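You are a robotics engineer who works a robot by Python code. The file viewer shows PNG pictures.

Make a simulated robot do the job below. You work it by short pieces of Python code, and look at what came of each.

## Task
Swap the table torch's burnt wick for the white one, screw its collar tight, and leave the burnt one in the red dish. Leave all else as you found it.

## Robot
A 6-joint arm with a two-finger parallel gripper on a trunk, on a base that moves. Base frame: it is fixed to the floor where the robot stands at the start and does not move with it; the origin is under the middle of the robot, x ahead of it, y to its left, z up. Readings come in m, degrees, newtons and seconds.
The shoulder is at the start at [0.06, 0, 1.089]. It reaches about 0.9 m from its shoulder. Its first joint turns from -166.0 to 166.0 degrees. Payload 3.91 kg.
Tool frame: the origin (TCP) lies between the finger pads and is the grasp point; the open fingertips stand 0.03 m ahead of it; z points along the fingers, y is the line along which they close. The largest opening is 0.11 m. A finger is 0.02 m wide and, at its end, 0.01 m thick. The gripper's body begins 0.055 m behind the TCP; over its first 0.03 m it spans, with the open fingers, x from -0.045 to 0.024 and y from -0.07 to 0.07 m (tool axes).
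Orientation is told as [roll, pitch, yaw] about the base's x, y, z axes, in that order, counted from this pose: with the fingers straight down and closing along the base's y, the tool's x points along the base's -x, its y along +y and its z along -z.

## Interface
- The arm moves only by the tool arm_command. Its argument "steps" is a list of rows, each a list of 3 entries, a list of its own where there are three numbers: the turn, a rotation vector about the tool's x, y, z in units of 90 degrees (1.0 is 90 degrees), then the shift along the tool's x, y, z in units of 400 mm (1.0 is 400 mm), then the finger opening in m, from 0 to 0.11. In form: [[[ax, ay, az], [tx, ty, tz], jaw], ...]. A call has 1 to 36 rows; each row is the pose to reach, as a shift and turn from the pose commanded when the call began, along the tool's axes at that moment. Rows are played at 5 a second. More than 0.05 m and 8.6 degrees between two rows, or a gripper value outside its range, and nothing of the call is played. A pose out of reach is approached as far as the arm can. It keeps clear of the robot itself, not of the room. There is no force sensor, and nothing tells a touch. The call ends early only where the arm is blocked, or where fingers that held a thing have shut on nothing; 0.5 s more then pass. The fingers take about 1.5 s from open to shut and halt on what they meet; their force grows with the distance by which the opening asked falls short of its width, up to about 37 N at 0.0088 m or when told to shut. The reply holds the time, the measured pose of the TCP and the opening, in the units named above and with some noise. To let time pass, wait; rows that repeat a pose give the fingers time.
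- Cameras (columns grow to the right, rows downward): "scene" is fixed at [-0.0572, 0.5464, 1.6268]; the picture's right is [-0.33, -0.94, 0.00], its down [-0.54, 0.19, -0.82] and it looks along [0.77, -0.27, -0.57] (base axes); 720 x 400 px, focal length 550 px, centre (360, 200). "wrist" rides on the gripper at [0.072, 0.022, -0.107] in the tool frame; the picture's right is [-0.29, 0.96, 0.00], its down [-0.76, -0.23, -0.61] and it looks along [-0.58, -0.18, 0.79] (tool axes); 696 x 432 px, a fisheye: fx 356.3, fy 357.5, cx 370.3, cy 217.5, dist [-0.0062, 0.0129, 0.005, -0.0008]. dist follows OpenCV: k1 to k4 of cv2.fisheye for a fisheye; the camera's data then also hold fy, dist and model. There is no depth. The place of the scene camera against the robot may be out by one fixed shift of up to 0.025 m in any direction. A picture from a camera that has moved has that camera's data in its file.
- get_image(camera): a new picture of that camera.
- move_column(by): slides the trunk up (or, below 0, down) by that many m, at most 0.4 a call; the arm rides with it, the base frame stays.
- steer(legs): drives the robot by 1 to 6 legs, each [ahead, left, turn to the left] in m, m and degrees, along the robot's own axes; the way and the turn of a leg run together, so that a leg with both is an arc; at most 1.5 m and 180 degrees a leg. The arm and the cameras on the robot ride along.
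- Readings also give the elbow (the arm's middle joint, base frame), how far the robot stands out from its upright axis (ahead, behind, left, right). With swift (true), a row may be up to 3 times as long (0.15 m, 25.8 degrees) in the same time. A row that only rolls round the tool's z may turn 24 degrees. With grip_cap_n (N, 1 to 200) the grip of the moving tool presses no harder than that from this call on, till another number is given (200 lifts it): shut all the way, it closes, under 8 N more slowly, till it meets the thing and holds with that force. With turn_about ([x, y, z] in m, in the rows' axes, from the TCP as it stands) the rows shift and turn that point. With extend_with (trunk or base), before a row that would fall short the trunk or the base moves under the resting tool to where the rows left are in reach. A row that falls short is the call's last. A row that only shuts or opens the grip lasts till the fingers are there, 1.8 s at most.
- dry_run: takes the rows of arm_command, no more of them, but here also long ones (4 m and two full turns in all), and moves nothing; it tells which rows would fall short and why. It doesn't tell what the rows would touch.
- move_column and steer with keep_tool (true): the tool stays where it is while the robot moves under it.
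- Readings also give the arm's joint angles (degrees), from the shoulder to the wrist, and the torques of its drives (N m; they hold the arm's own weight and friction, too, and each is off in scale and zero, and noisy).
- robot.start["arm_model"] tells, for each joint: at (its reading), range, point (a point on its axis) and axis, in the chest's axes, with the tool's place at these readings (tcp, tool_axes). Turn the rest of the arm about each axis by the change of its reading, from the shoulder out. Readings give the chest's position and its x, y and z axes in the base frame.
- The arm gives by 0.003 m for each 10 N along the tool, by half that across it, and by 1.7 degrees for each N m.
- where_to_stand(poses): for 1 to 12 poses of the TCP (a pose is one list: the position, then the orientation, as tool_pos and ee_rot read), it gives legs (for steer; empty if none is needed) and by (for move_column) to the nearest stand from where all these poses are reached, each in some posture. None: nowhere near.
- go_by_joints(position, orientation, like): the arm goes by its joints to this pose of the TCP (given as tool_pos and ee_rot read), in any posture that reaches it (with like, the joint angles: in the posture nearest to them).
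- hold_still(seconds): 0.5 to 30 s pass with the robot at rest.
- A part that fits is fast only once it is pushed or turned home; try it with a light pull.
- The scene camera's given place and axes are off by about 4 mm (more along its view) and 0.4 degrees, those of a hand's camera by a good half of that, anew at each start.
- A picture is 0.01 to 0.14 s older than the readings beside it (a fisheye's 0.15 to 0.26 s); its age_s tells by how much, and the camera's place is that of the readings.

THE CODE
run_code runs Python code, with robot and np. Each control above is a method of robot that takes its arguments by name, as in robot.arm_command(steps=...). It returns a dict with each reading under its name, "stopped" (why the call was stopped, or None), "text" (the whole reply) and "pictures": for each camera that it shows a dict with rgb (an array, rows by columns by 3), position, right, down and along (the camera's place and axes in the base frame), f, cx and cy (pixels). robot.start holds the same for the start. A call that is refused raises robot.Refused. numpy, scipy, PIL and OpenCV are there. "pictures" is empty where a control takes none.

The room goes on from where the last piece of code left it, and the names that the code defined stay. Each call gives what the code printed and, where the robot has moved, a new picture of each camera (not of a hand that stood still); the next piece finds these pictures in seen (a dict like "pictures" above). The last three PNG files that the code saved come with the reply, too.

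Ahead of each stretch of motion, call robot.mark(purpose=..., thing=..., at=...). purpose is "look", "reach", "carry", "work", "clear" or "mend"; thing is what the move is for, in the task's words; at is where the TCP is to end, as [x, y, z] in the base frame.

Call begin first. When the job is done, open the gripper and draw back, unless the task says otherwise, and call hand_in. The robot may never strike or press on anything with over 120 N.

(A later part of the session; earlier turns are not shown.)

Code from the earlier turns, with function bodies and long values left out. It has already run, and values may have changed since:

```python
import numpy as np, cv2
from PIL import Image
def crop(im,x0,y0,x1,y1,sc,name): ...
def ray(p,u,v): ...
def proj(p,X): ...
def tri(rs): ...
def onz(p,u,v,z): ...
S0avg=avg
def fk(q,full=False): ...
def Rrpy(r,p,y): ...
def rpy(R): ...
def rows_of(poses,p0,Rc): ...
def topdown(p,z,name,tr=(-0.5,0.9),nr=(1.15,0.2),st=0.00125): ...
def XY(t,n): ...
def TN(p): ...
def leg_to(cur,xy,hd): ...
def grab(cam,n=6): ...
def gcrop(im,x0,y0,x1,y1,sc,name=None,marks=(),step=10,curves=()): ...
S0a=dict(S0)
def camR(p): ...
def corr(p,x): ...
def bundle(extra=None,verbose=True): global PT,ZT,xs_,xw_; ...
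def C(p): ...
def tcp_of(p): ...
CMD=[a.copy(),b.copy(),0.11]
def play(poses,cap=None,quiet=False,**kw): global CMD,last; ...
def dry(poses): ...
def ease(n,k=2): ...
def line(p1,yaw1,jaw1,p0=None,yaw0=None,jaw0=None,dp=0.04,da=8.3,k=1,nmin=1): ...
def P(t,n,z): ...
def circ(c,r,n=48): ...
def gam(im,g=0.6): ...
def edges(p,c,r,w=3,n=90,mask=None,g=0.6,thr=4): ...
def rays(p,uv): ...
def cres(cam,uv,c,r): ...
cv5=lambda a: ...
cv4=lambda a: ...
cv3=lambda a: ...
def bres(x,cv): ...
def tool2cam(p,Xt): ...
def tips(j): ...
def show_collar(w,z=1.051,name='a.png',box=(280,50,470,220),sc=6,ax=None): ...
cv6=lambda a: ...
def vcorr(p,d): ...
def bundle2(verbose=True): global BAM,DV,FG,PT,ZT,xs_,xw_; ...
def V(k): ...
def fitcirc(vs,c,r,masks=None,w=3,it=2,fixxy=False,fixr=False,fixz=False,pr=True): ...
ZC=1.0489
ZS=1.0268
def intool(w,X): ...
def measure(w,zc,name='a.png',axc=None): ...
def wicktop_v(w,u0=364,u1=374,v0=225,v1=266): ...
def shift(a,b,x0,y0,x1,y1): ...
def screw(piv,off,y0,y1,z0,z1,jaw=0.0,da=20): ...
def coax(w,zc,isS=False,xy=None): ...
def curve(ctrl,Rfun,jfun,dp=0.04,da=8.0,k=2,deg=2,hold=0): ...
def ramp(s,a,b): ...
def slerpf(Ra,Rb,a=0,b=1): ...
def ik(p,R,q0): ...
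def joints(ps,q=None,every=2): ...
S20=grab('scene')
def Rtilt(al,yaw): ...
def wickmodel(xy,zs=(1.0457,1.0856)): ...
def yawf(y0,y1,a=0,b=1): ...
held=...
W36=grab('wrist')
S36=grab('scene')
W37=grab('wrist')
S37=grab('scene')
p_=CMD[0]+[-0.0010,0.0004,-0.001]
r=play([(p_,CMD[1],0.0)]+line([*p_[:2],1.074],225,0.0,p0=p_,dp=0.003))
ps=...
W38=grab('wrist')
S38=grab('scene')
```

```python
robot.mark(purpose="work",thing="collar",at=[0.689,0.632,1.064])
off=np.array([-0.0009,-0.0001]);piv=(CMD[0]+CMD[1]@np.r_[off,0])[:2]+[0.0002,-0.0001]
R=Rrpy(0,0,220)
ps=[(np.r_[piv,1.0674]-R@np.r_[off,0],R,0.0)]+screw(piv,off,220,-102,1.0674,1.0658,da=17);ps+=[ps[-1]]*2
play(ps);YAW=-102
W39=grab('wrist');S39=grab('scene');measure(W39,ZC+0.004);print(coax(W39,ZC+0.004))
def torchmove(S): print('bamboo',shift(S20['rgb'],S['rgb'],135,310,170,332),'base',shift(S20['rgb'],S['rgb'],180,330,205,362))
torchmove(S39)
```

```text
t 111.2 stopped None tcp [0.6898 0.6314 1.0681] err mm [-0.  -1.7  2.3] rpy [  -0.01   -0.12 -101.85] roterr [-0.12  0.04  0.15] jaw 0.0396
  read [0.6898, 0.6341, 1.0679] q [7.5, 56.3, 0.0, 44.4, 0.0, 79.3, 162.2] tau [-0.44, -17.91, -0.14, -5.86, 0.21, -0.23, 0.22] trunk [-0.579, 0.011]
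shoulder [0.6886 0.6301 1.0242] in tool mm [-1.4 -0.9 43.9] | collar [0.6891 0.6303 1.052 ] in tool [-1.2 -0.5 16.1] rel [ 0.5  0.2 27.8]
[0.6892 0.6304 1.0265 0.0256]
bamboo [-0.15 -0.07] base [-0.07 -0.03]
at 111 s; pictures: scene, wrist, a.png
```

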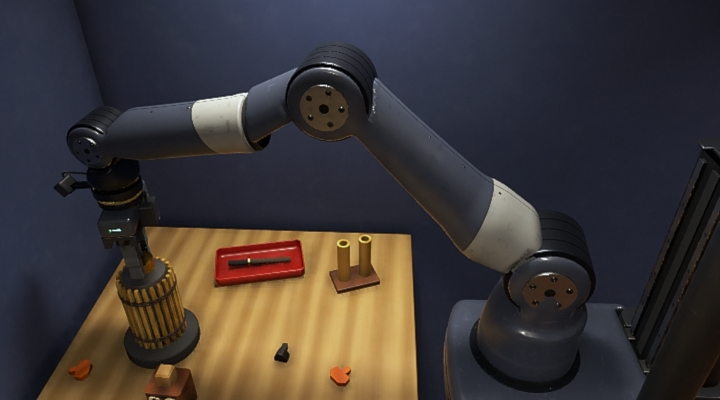

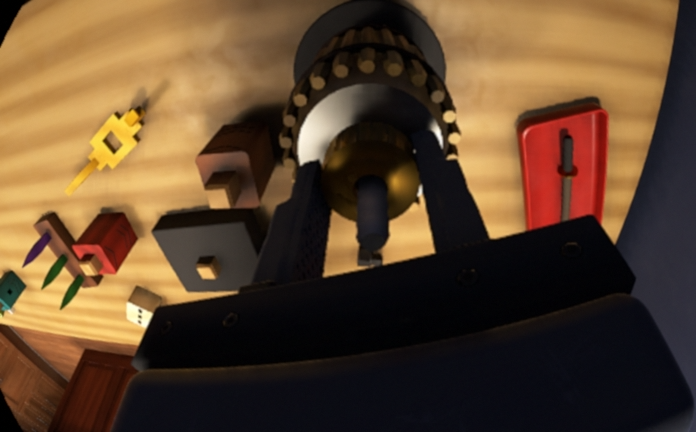

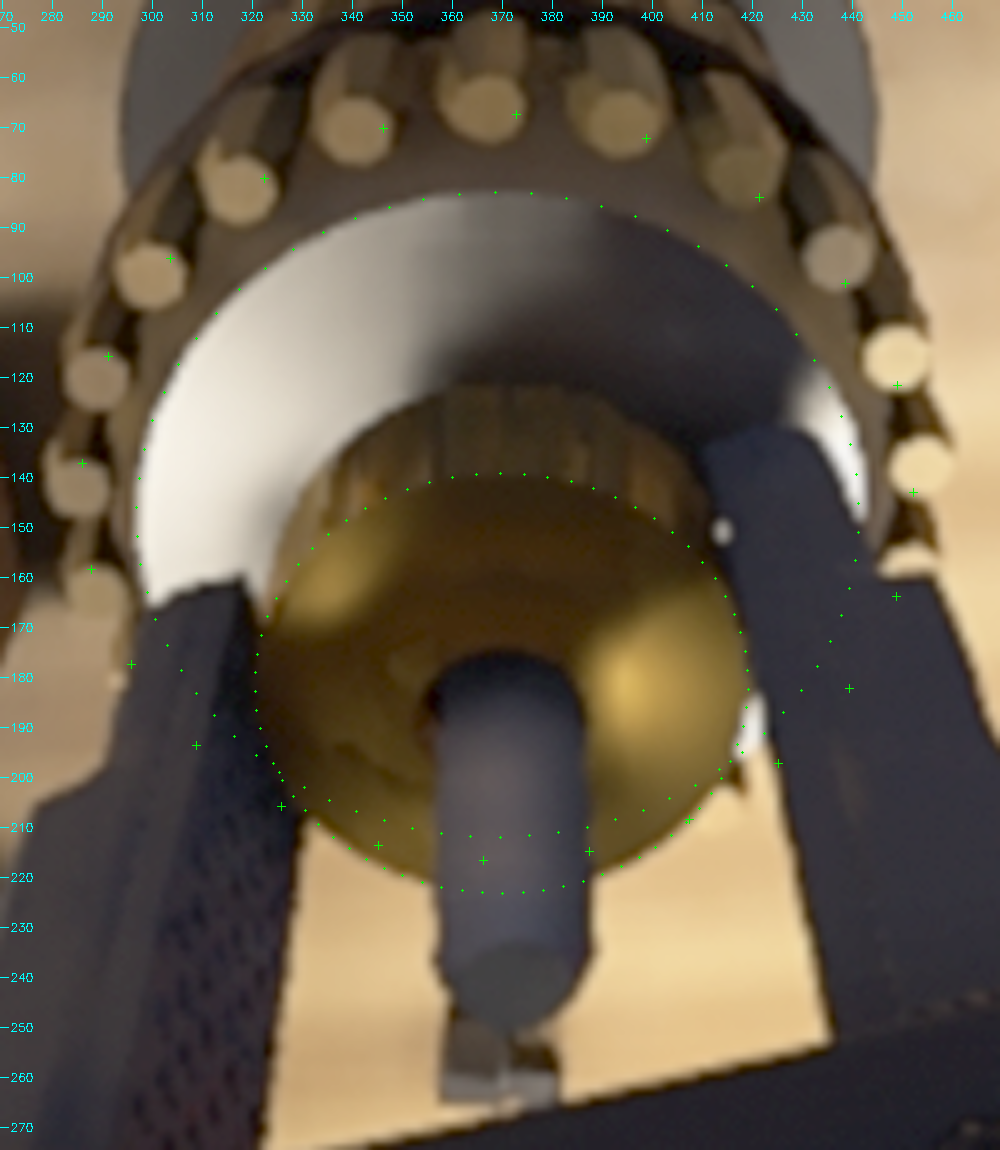

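```python
def windback(piv,z,yaw):
    global YAW
    pc=np.r_[piv,z];R=CMD[1]
    ps=[(np.r_[CMD[0][:2],z],R,0.052),(pc,R,0.052)]+line(pc,yaw,0.052,p0=pc,jaw0=0.052,da=23.5)+[(pc,Rrpy(0,0,yaw),0.052)]
    play(ps,quiet=True);YAW=yaw
def centre(rel):
    w=grab('wrist');x=coax(w,ZS+rel);o=intool(w,np.r_[x[:2],x[2]+x[3]]);print('open',x,o*1000)
    d=np.clip([o[0],o[1]+0.0004],-0.0025,0.0025)
    pc=CMD[0]+CMD[1]@np.r_[d*0.9,0];R=CMD[1]
    play([(pc,R,0.047),(pc,R,0.0)])
    w=grab('wrist');x=coax(w,ZS+rel);o=intool(w,np.r_[x[:2],x[2]+x[3]]);print('shut',x,o*1000)
    off=np.array([np.clip(o[0],-0.002,0.002),-0.0001]);return off,(CMD[0]+CMD[1]@np.r_[off,0])[:2],x[3]
def turn_in(piv,off,y1,z0,da=17):
    global YAW
    y0=YAW-5;R=Rrpy(0,0,y0);z1=z0-0.00183*(YAW-y1)/360
    ps=[(np.r_[piv,z0]-R@np.r_[off,0],R,0.0)]+screw(piv,off,y0,y1,z0,z1,da=da);ps+=[ps[-1]]
    play(ps);YAW=y1;return z1
windback(piv,1.0675,225)
off,piv,rel=centre(0.0256)
z=turn_in(piv,off,-102,1.0655)
W40=grab('wrist');S40=grab('scene');measure(W40,ZC+0.002);print(coax(W40,ZC+0.002));torchmove(S40)
```

```text
open [0.6905 0.6341 1.0402 0.0034] [ 4.0472  0.3987 23.5438]
t 115.7 stopped None tcp [0.6903 0.6331 1.0681] err mm [-1.4 -0.2  0.6] rpy [   0.32   -0.1  -134.91] roterr [-0.3  -0.15  0.1 ] jaw 0.04
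  read [0.69, 0.6335, 1.0678] q [7.5, 56.4, 0.0, 44.3, -0.2, 79.3, -164.6] tau [0.79, -20.55, -0.25, -7.18, -0.38, -0.55, 0.09] trunk [-0.579, 0.011]
shut [0.6892 0.6324 1.0271 0.026 ] [-1.256  -0.374  15.0861]
t 120.4 stopped None tcp [0.69   0.633  1.0649] err mm [-1.1 -0.7  1. ] rpy [   0.25   -0.04 -101.91] roterr [-0.09 -0.23  0.09] jaw 0.04
  read [0.6888, 0.6343, 1.0663] q [7.4, 56.5, 0.0, 44.6, -0.2, 78.9, 162.5] tau [0.18, -18.5, -0.28, -7.05, 0.36, -0.46, 0.17] trunk [-0.579, 0.011]
shoulder [0.6889 0.6316 1.0239] in tool mm [-1.6 -1.  40.9] | collar [0.6893 0.6319 1.0497] in tool [-1.2 -0.5 15.2] rel [ 0.5  0.3 25.8]
[0.6893 0.6319 1.0258 0.0239]
bamboo [-0.15  0.  ] base [-0.08 -0.02]
at 120 s; pictures: scene, wrist, a.png
```

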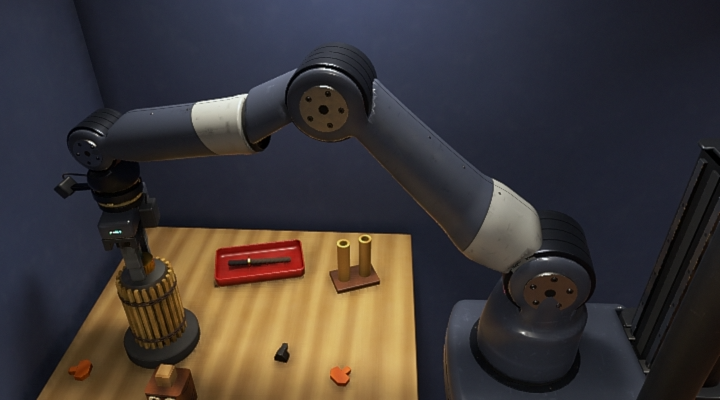

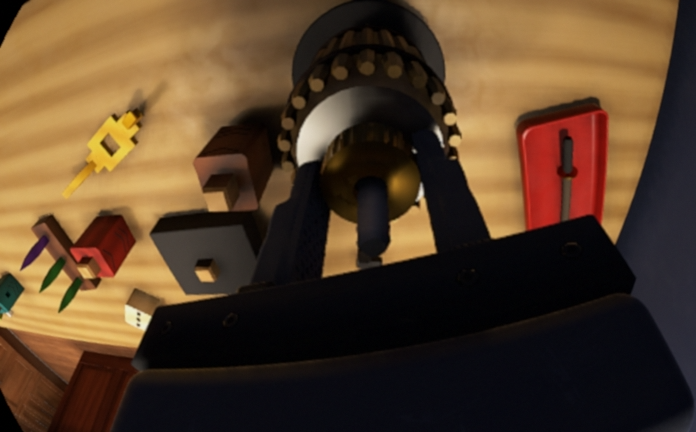

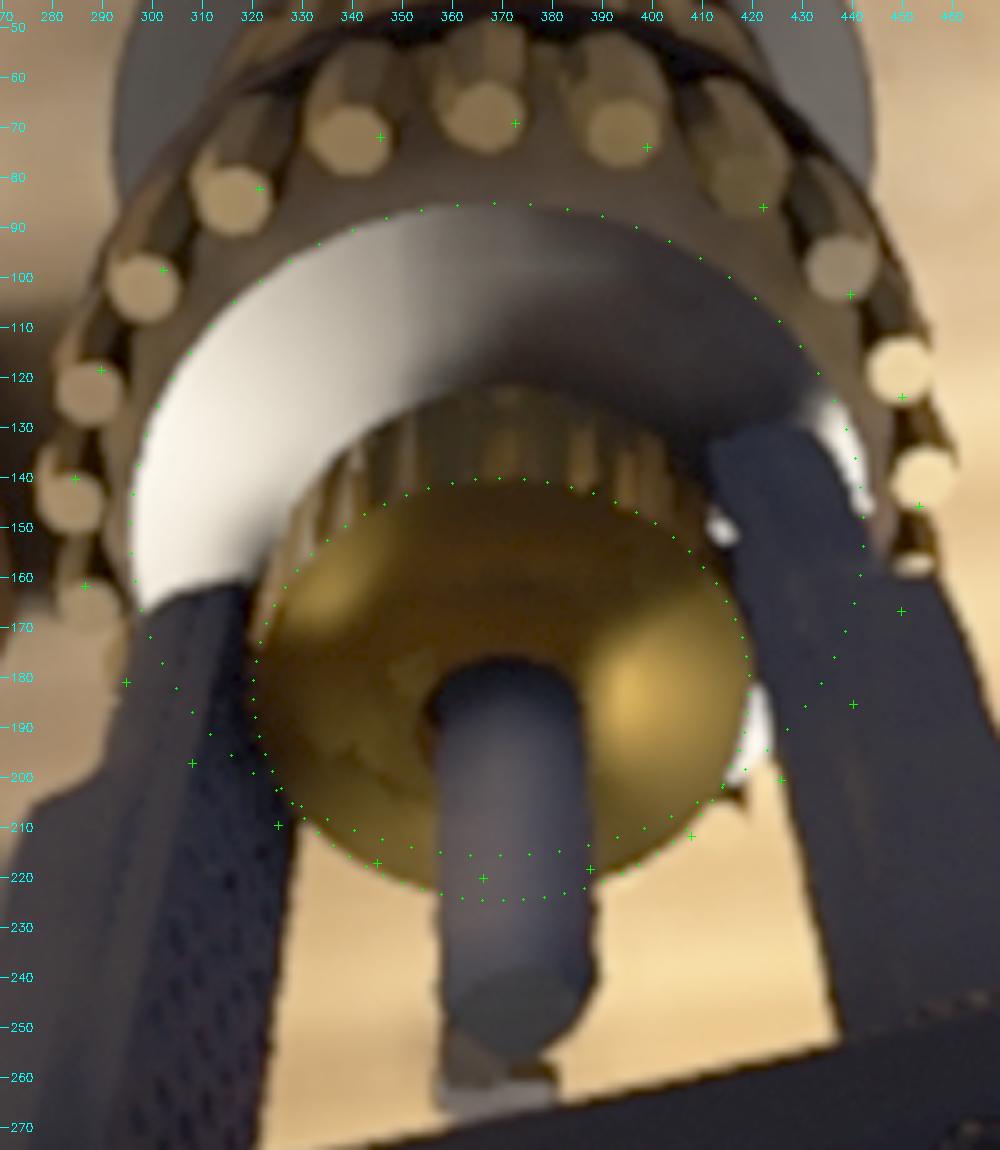

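```python
def regrip(piv,z,yaw,rel):
    global YAW
    pc=np.r_[piv,z];R=CMD[1];R1=Rrpy(0,0,yaw)
    ps=[(np.r_[CMD[0][:2],z],R,0.052),(pc,R,0.052)]+line(pc,yaw,0.052,p0=pc,jaw0=0.052,da=23.5)+[(pc,R1,0.052),(pc,R1,0.0)]
    play(ps);YAW=yaw
    w=grab('wrist');x=coax(w,ZS+rel);o=intool(w,np.r_[x[:2],x[2]+x[3]]);print('shut',x,o*1000)
    off=np.array([o[0] if abs(o[0])<0.002 and abs(x[3]-rel)<0.002 else 0,-0.0001]);return off,(CMD[0]+CMD[1]@np.r_[off,0])[:2],w
off,piv,W41=regrip(np.array([0.6899,0.6320]),1.0658,225,0.0239)
z=turn_in(piv,off,-95,1.0636)
W42=grab('wrist');S42=grab('scene');measure(W42,ZC+0.001);print(coax(W42,ZC+0.001));torchmove(S42)
```

```text
t 124.9 stopped None tcp [0.6881 0.6307 1.0673] err mm [-1.8 -1.3  1.5] rpy [   0.15   -0.12 -134.95] roterr [-0.2  -0.02  0.05] jaw 0.0396
  read [0.6882, 0.6323, 1.0663] q [7.4, 56.2, 0.0, 44.9, -0.1, 78.9, -164.6] tau [-0.71, -20.26, -0.17, -6.42, 0.07, -0.1, 0.01] trunk [-0.579, 0.011]
shut [0.6876 0.6307 1.0272 0.0242] [-0.32   -0.3452 15.952 ]
t 129.5 stopped None tcp [0.6897 0.6308 1.0652] err mm [-0.  -1.4  3.2] rpy [  0.05  -0.22 -94.88] roterr [-0.22 -0.03  0.12] jaw 0.0398
  read [0.6889, 0.6311, 1.0647] q [7.5, 56.3, 0.0, 45.0, -0.2, 78.7, 155.3] tau [-1.59, -18.09, -0.15, -5.51, 0.68, -0.26, 0.16] trunk [-0.579, 0.011]
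shoulder [0.6888 0.6301 1.0249] in tool mm [-0.6 -0.9 40.2] | collar [0.6893 0.6307 1.0493] in tool [-0.  -0.4 15.8] rel [ 0.5  0.6 24.4]
[0.6892 0.6305 1.0268 0.0221]
bamboo [-0.13 -0.01] base [ 0.06 -0.1 ]
at 129 s; pictures: scene, wrist, a.png
```

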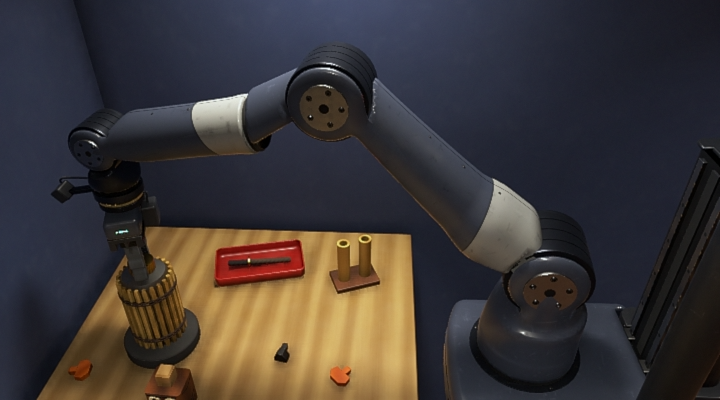

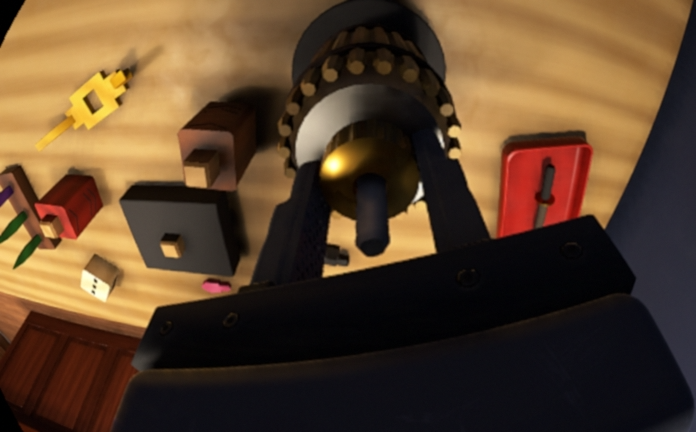

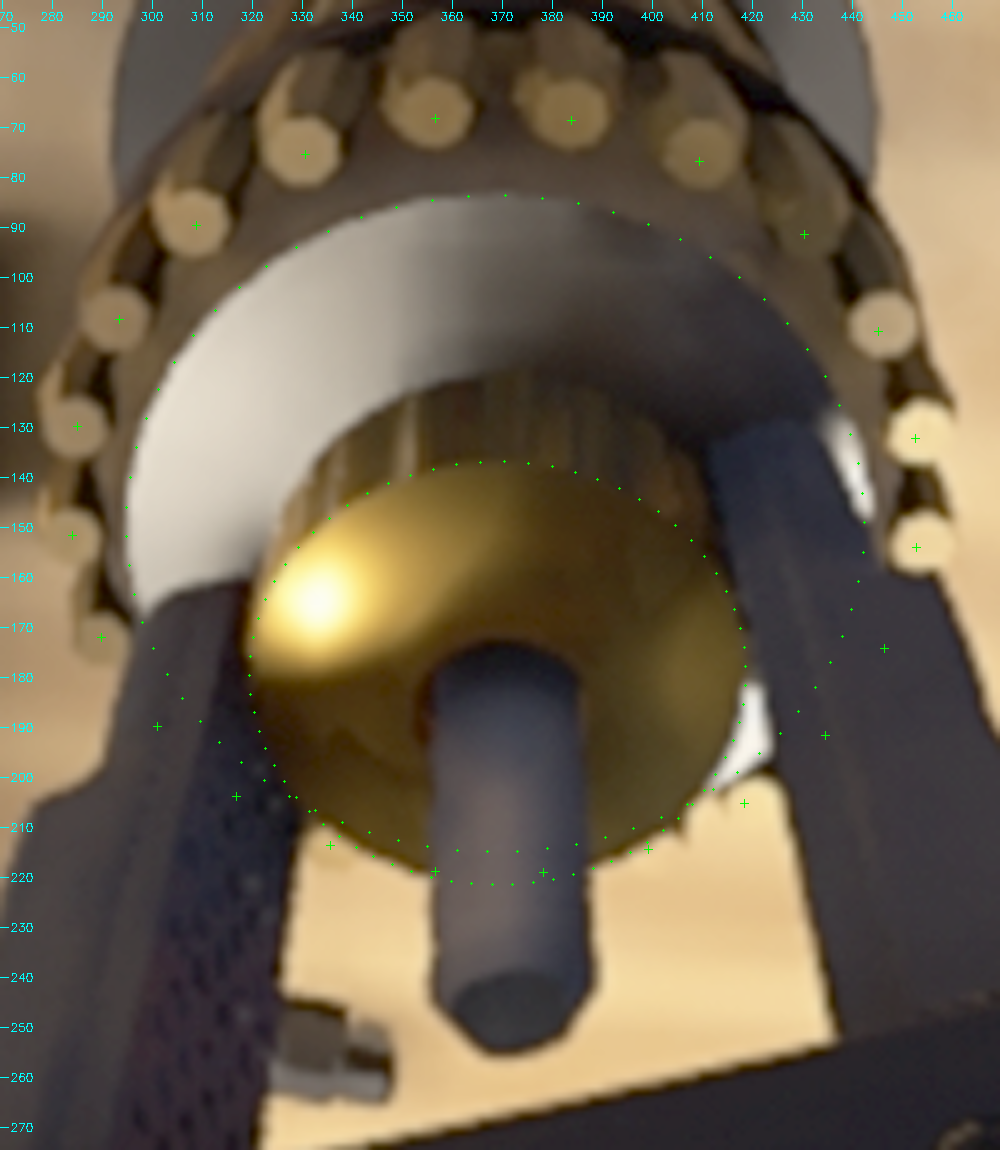

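```python
off,piv,W43=regrip(np.array([0.6901,0.6319]),1.0638,135,0.0221)
z=turn_in(piv,off,75,1.0608,da=12)
def step(d,dz=0):
    global YAW,z
    n=int(np.ceil(d/7));ps=[]
    for i in range(1,n+1):
        R=Rrpy(0,0,YAW-d*i/n);ps.append((np.r_[piv,z-(0.00183*d/360+dz)*i/n]-R@np.r_[off,0],R,0.0))
    r=play(ps+[ps[-1]],quiet=True);YAW-=d;z=ps[-1][0][2]
    S=grab('scene',3);sh=shift(S20['rgb'],S['rgb'],135,310,170,332);rot=(sh[0]*0.955-sh[1]*0.296)/0.45
    print('yaw',YAW,'read',r['ee_rot'][2],'tau',r['joint torques'],'jaw',r['gripper_width'],'torch rot',round(rot,1),r['stopped'])
    return r['joint torques'][6]-0.12,rot
if abs(last['joint torques'][6]-0.12)<0.18:
    for i in range(8):
        tq,rot=step(14)
        if abs(tq)>0.2 or abs(rot)>2.5: break
W44=grab('wrist');S44=grab('scene');measure(W44,ZC);print(coax(W44,ZC));torchmove(S44)
Image.fromarray(np.vstack([gcrop(gam(w['rgb'],.7),310,105,430,165,8) for w in (W43,W44)])).save('b.png')
```

```text
t 133.4 stopped None tcp [0.6907 0.6329 1.0643] err mm [0.6 1.  0.5] rpy [  0.     0.01 135.07] roterr [-0.01 -0.    0.07] jaw 0.0393
  read [0.6895, 0.6331, 1.0645] q [7.5, 56.4, 0.0, 45.1, -0.1, 78.5, -74.7] tau [0.1, -19.0, -0.07, -5.68, 0.15, 0.45, 0.0] trunk [-0.579, 0.011]
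shut [0.6903 0.6335 1.0279 0.0219] [-0.7105 -0.2044 14.4679]
t 135.2 stopped None tcp [0.6915 0.6322 1.0635] err mm [2.2 0.4 3. ] rpy [ 0.04 -0.11 75.08] roterr [0.11 0.01 0.08] jaw 0.0393
  read [0.6894, 0.6329, 1.0642] q [7.5, 56.4, 0.0, 45.1, 0.1, 78.4, -14.7] tau [0.18, -16.91, -0.2, -3.51, -0.04, 0.6, 0.15] trunk [-0.579, 0.011]
yaw 61 read 61.3 tau [-1.51, -16.64, -0.2, -4.62, 0.61, 0.52, 0.13] jaw 0.0393 torch rot -0.2 None
yaw 47 read 47.2 tau [-1.34, -17.03, -0.21, -4.39, 0.7, 0.34, 0.12] jaw 0.0393 torch rot -0.2 None
yaw 33 read 33.4 tau [-1.55, -16.21, -0.21, -4.04, 0.47, 0.26, 0.13] jaw 0.0393 torch rot -0.2 None
yaw 19 read 19.8 tau [-2.39, -16.02, -0.07, -3.88, 1.17, 0.21, 0.41] jaw 0.0393 torch rot -0.2 None
shoulder [0.691  0.6304 1.0244] in tool mm [-1.3 -0.7 37.9] | collar [0.6904 0.6306 1.0477] in tool [-0.9 -0.2 14.6] rel [-0.6  0.2 23.3]
[0.6905 0.6306 1.026  0.0215]
bamboo [-0.12 -0.01] base [ 0.09 -0.09]
at 138 s; pictures: scene, wrist, a.png, b.png
```

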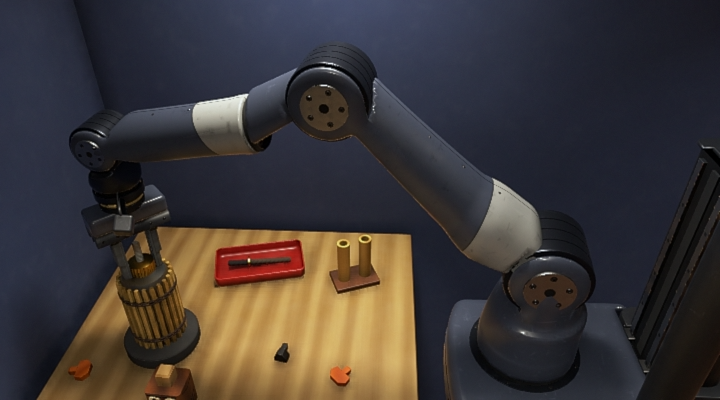

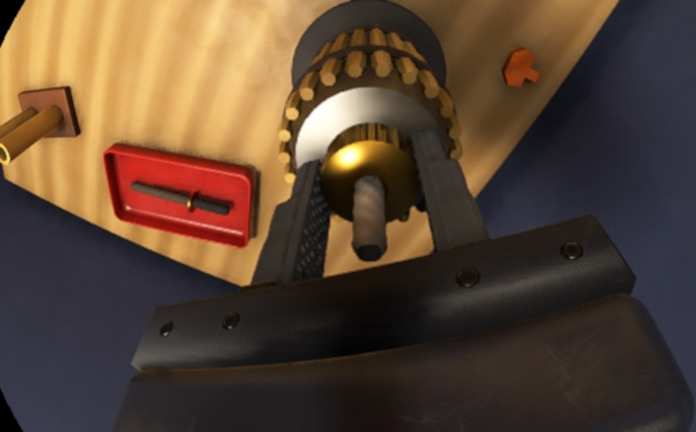

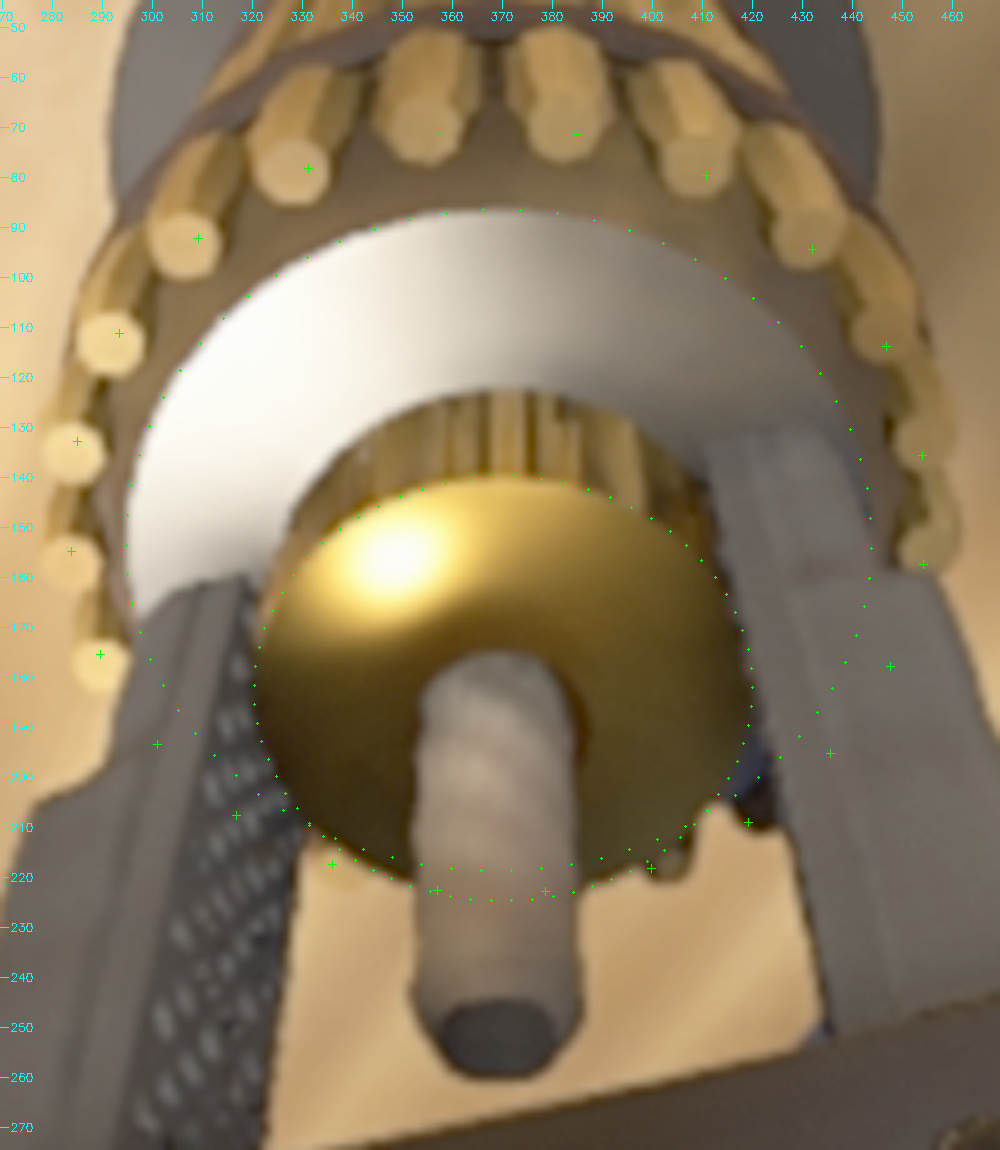

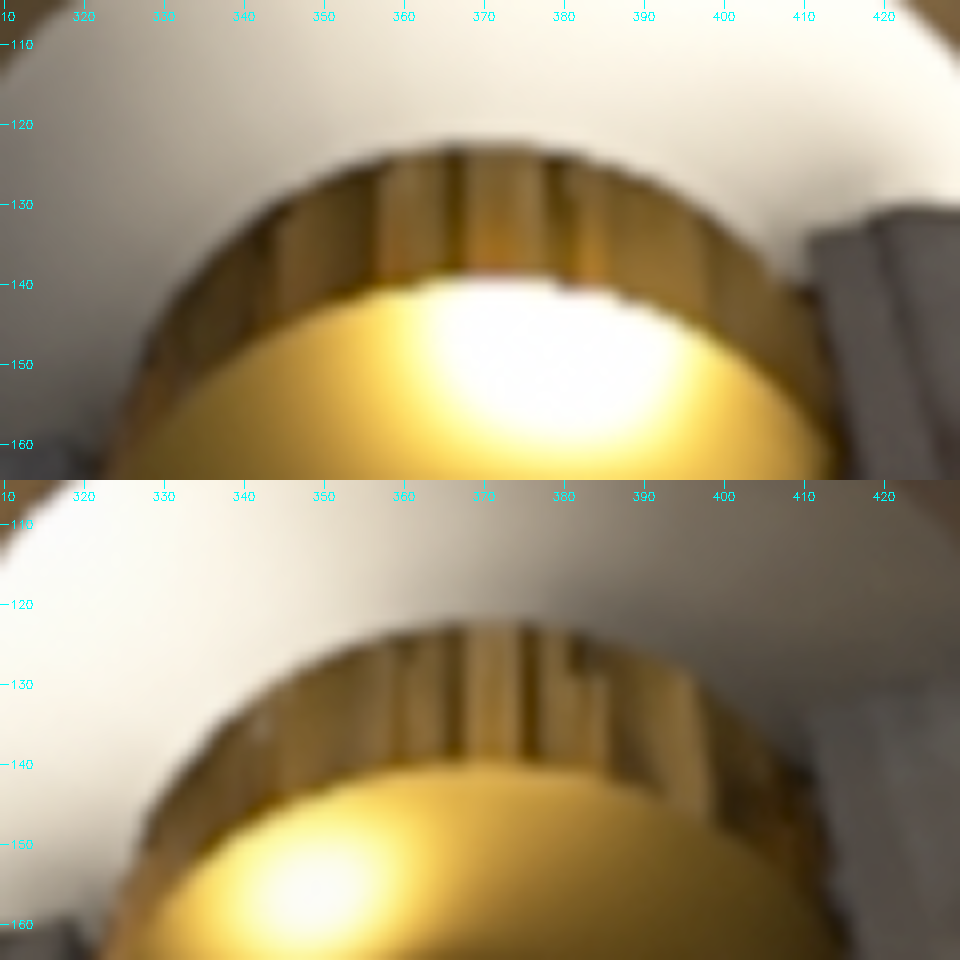

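```python
piv=piv+[0.0004,-0.0002];WS=[W44]
for i in range(3):
    tq,rot=step(5,0.0005)
    WS.append(grab('wrist',3))
    if abs(tq)>0.75 or abs(rot)>2.0: break
print(coax(WS[-1],ZC))
Image.fromarray(np.vstack([gcrop(gam(w['rgb'],.7),300,55,440,155,5) for w in WS])).save('b.png')
```

```text
yaw 14 read 15.1 tau [-1.2, -15.98, -0.09, -4.07, 0.75, 0.24, 0.72] jaw 0.0393 torch rot -0.3 None
yaw 9 read 10.3 tau [-0.96, -15.42, -0.17, -4.46, 0.73, 0.18, 0.96] jaw 0.0396 torch rot -0.3 None
[0.69   0.6323 1.0267 0.0218]
at 139 s; pictures: scene, wrist, b.png
```

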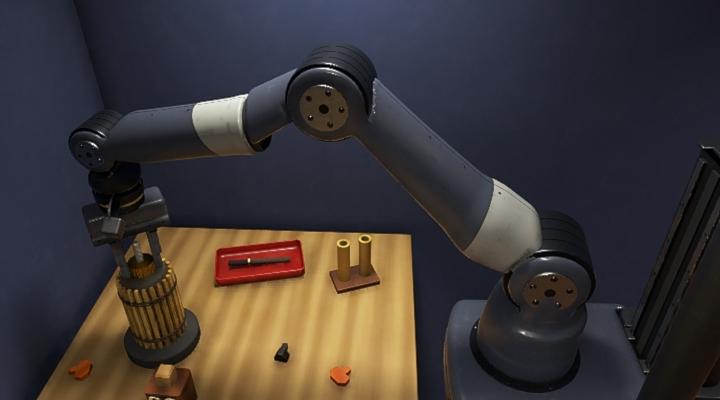

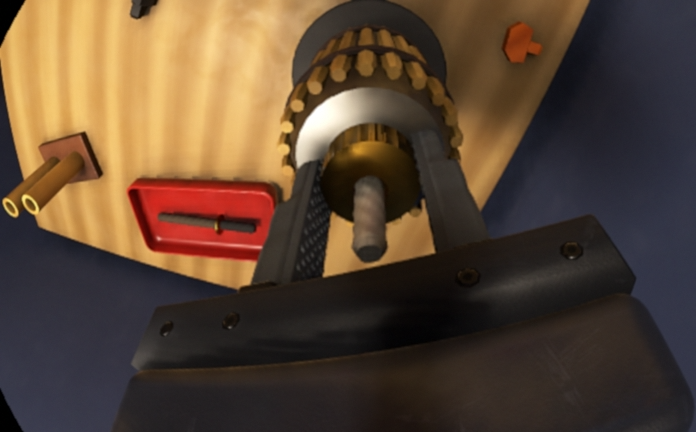

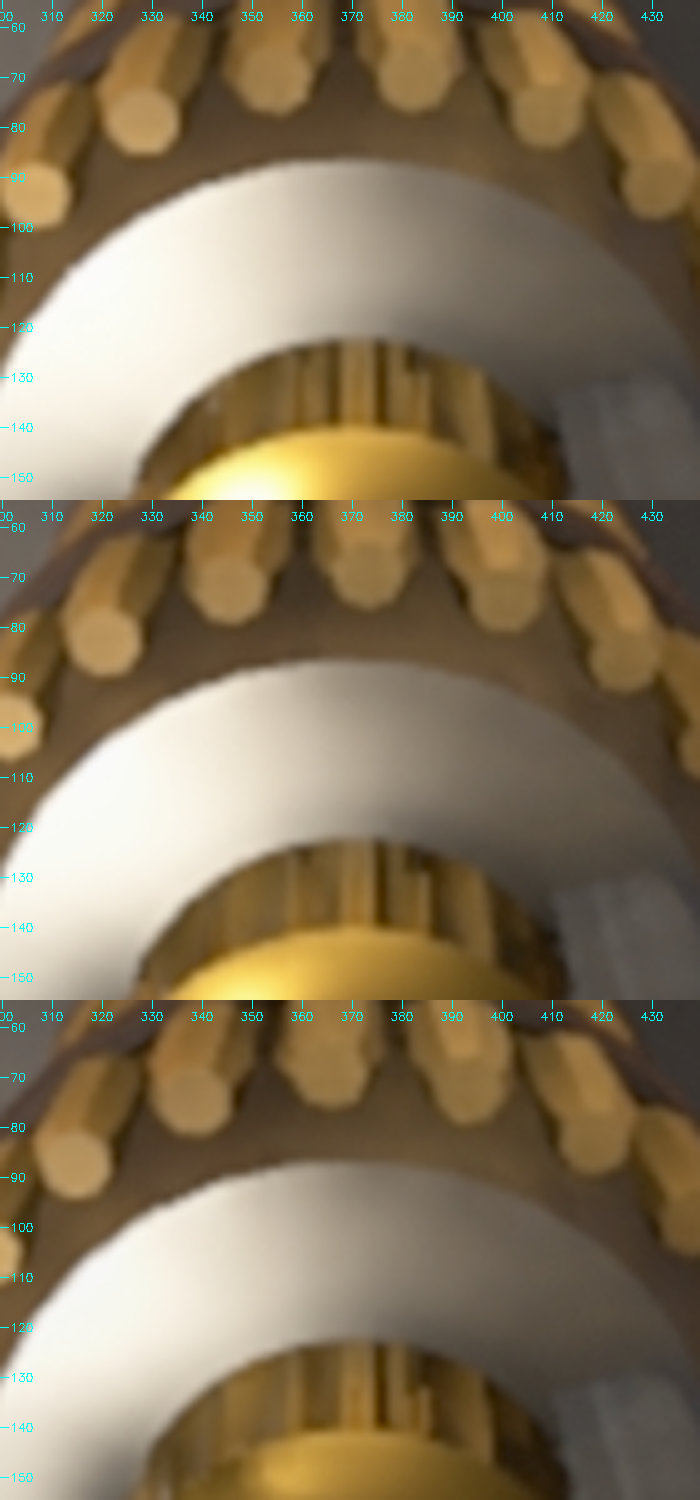

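```python
tq,rot=step(7,0.0005)
WS.append(grab('wrist',3));print(coax(WS[-1],ZC))
Image.fromarray(np.vstack([gcrop(gam(w['rgb'],.7),300,55,440,155,6) for w in WS[-2:]])).save('b.png')
```

```text
yaw 2 read 3.7 tau [-0.95, -15.79, -0.24, -4.87, 0.83, -0.2, 1.03] jaw 0.0395 torch rot -1.1 None
[0.6917 0.6325 1.0263 0.0218]
at 140 s; pictures: scene, wrist, b.png
```

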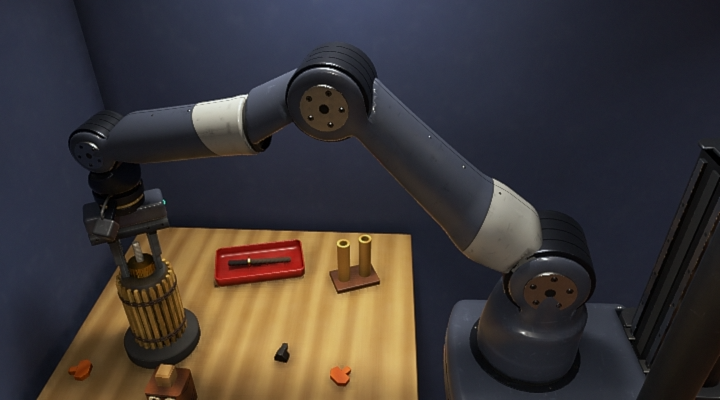

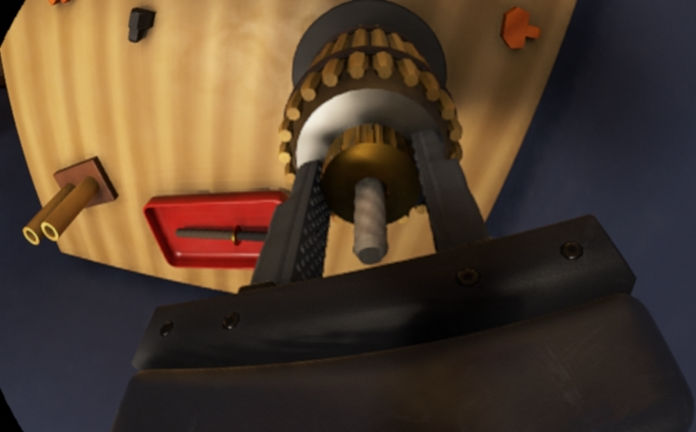

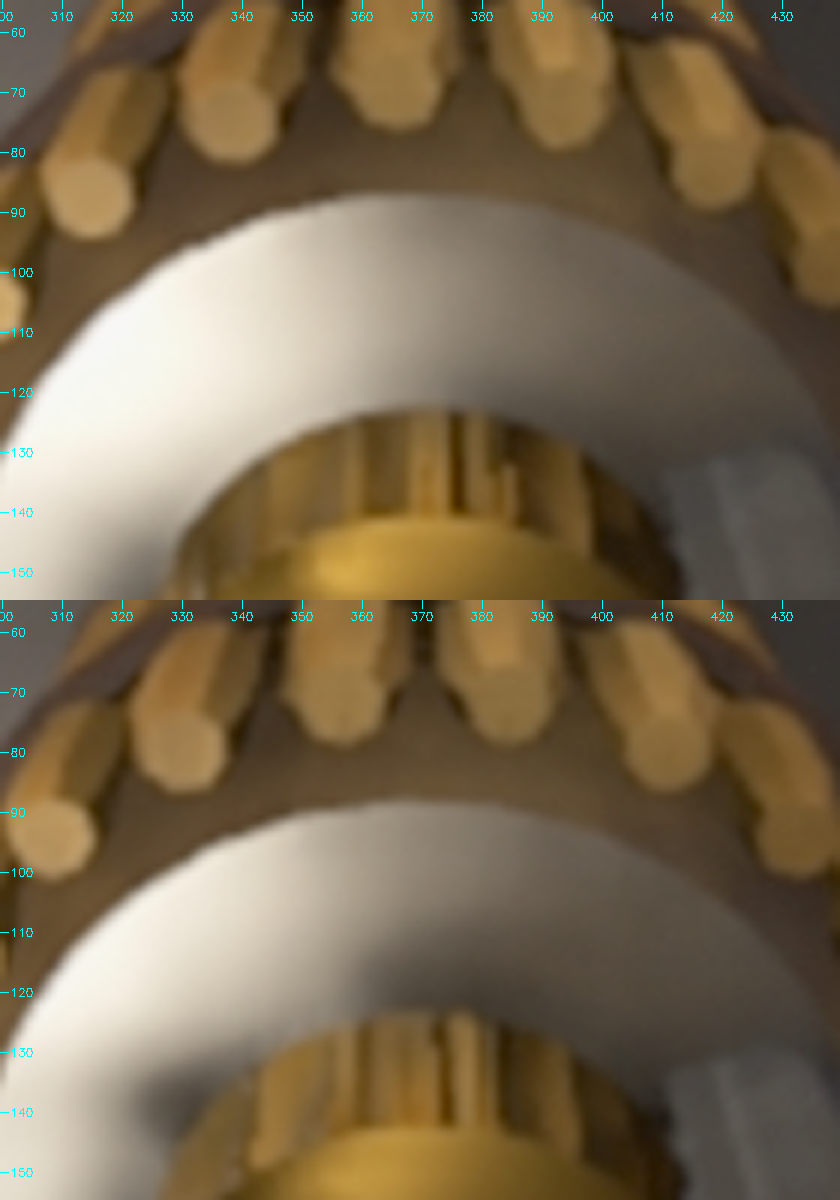

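```python
END=P(0.39,0.72,1.20)
robot.mark(purpose="clear",thing="collar",at=END.tolist())
p_=np.r_[CMD[0][:2],1.0635];R=Rrpy(0,0,3.0)
ps=[(p_,R,0.0),(p_,R,0.062)]+curve([p_,p_+[0,0,0.09],p_+[0,0,0.13],END],yawf(3,20,0.4,1),lambda s:0.062+0.028*s,hold=2)
play(ps);YAW=20
W45=grab('wrist');S45=grab('scene')
x=coax(S45,ZC,True);print('scene: torch axis',x[:2],'collar height',x[3],'(at the start',coax(S0a,ZC,True),')')
Image.fromarray(np.hstack([gcrop(gam(x['rgb'],.8),105,230,210,375,6) for x in (S0a,S45)])).save('a.png')
Image.fromarray(np.vstack([gcrop(x['rgb'],40,205,430,400,3,step=50) for x in (S0a,S45)])).save('b.png')
for n,bx in dict(stand=(328,275,382,296),dish=(212,268,306,288),black=(270,340,292,364),flower=(328,363,354,388),tiki=(145,362,198,398),flower2=(66,357,96,383)).items(): print(n,shift(S0avg,S45['rgb'],*bx))
```

```text
t 142.5 stopped None tcp [0.6323 0.5147 1.2007] err mm [-2.1 -3.1  0.7] rpy [-0.15 -0.33 19.92] roterr [-0.03 -0.36 -0.08] jaw 0.0891
  read [0.6319, 0.5164, 1.2006] q [8.3, 28.9, 0.0, 67.3, -0.1, 83.7, 39.8] tau [-0.33, -13.37, -0.21, -6.69, -0.02, 0.02, 0.19] trunk [-0.579, 0.011]
scene: torch axis [0.6889 0.6307] collar height 0.022072307157416978 (at the start [0.6905 0.6327 1.0268 0.022 ] )
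stand [0. 0.]
dish [0.   0.02]
black [0.   0.01]
flower [0.   0.01]
tiki [0.1  0.05]
flower2 [ 0.06 -0.02]
at 142 s; pictures: scene, wrist, a.png, b.png
```

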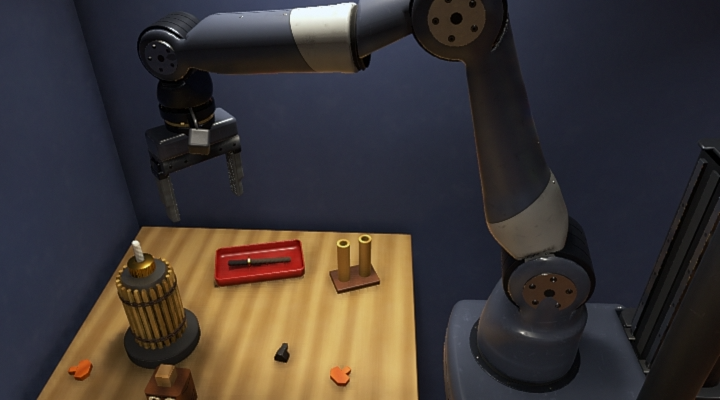

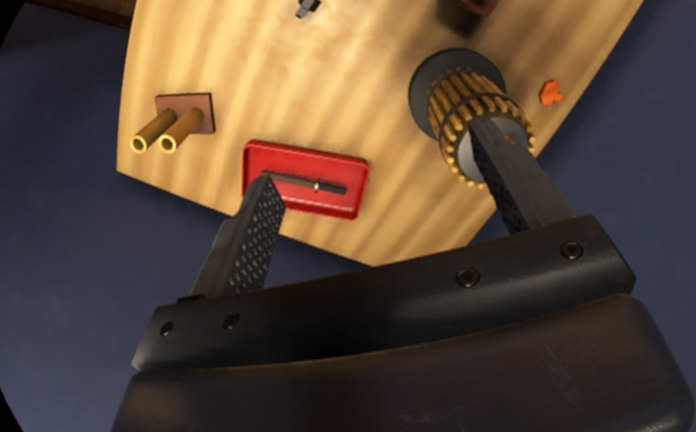

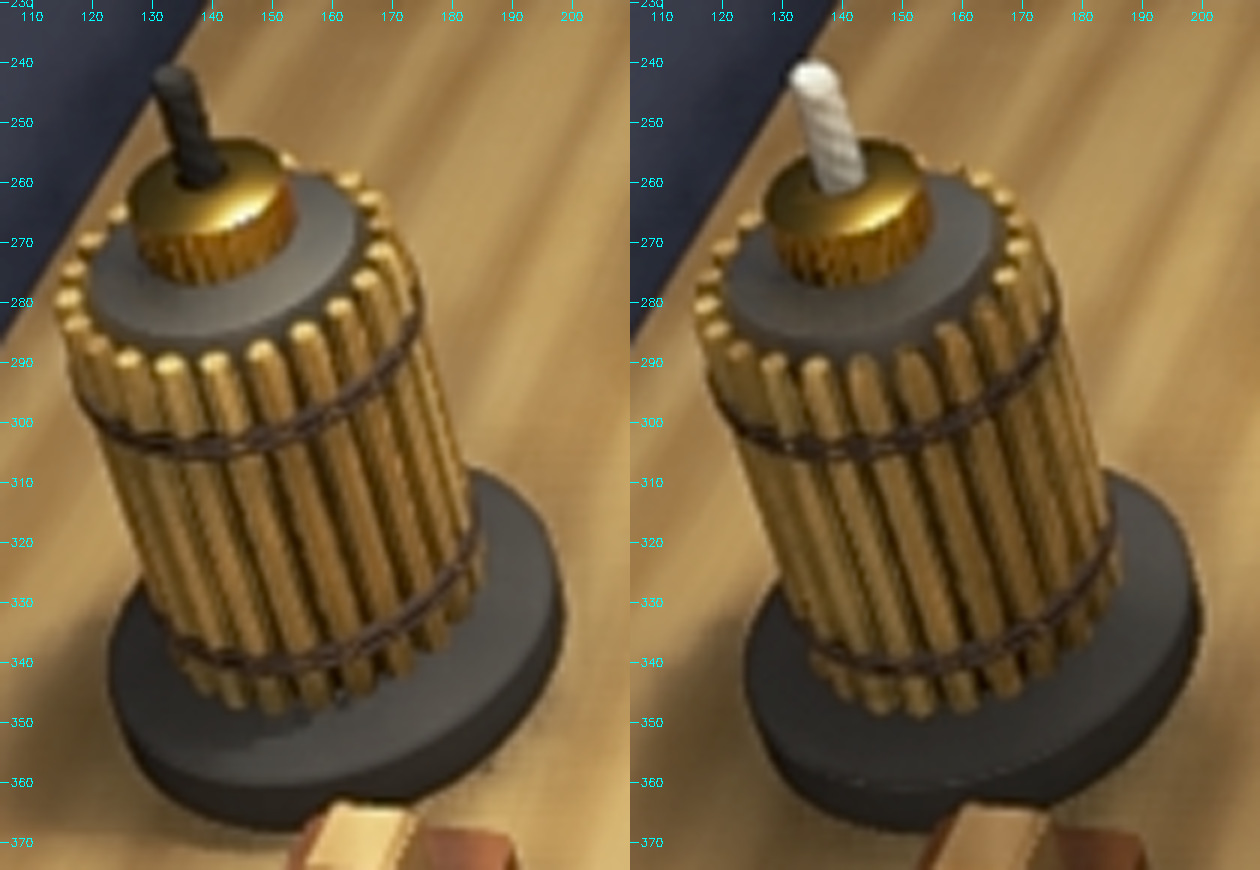

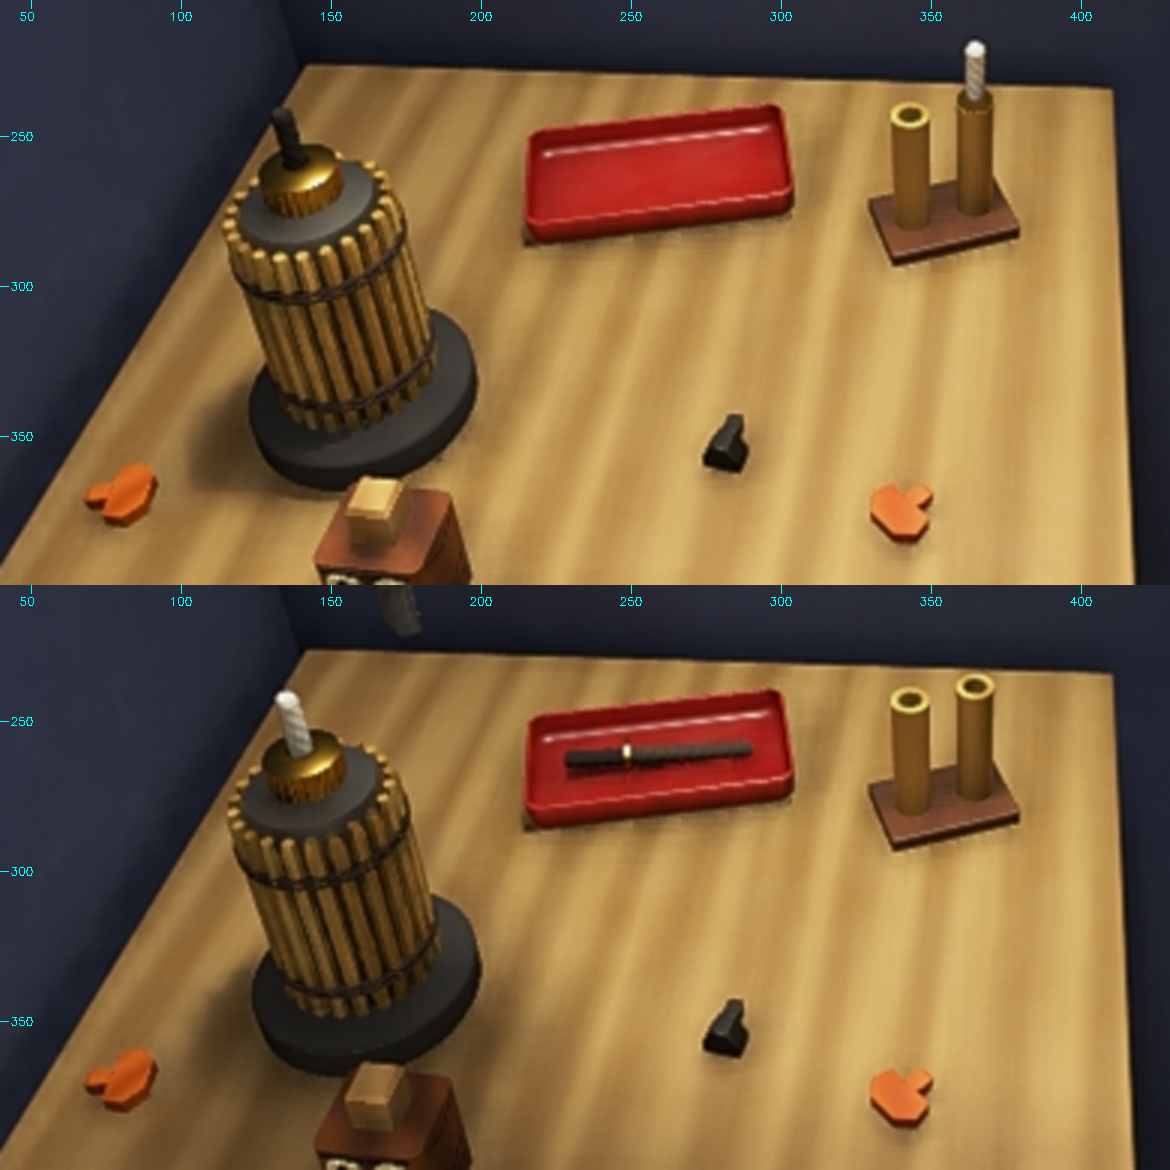

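Request:
hand_in()

```text
Handed in.
```

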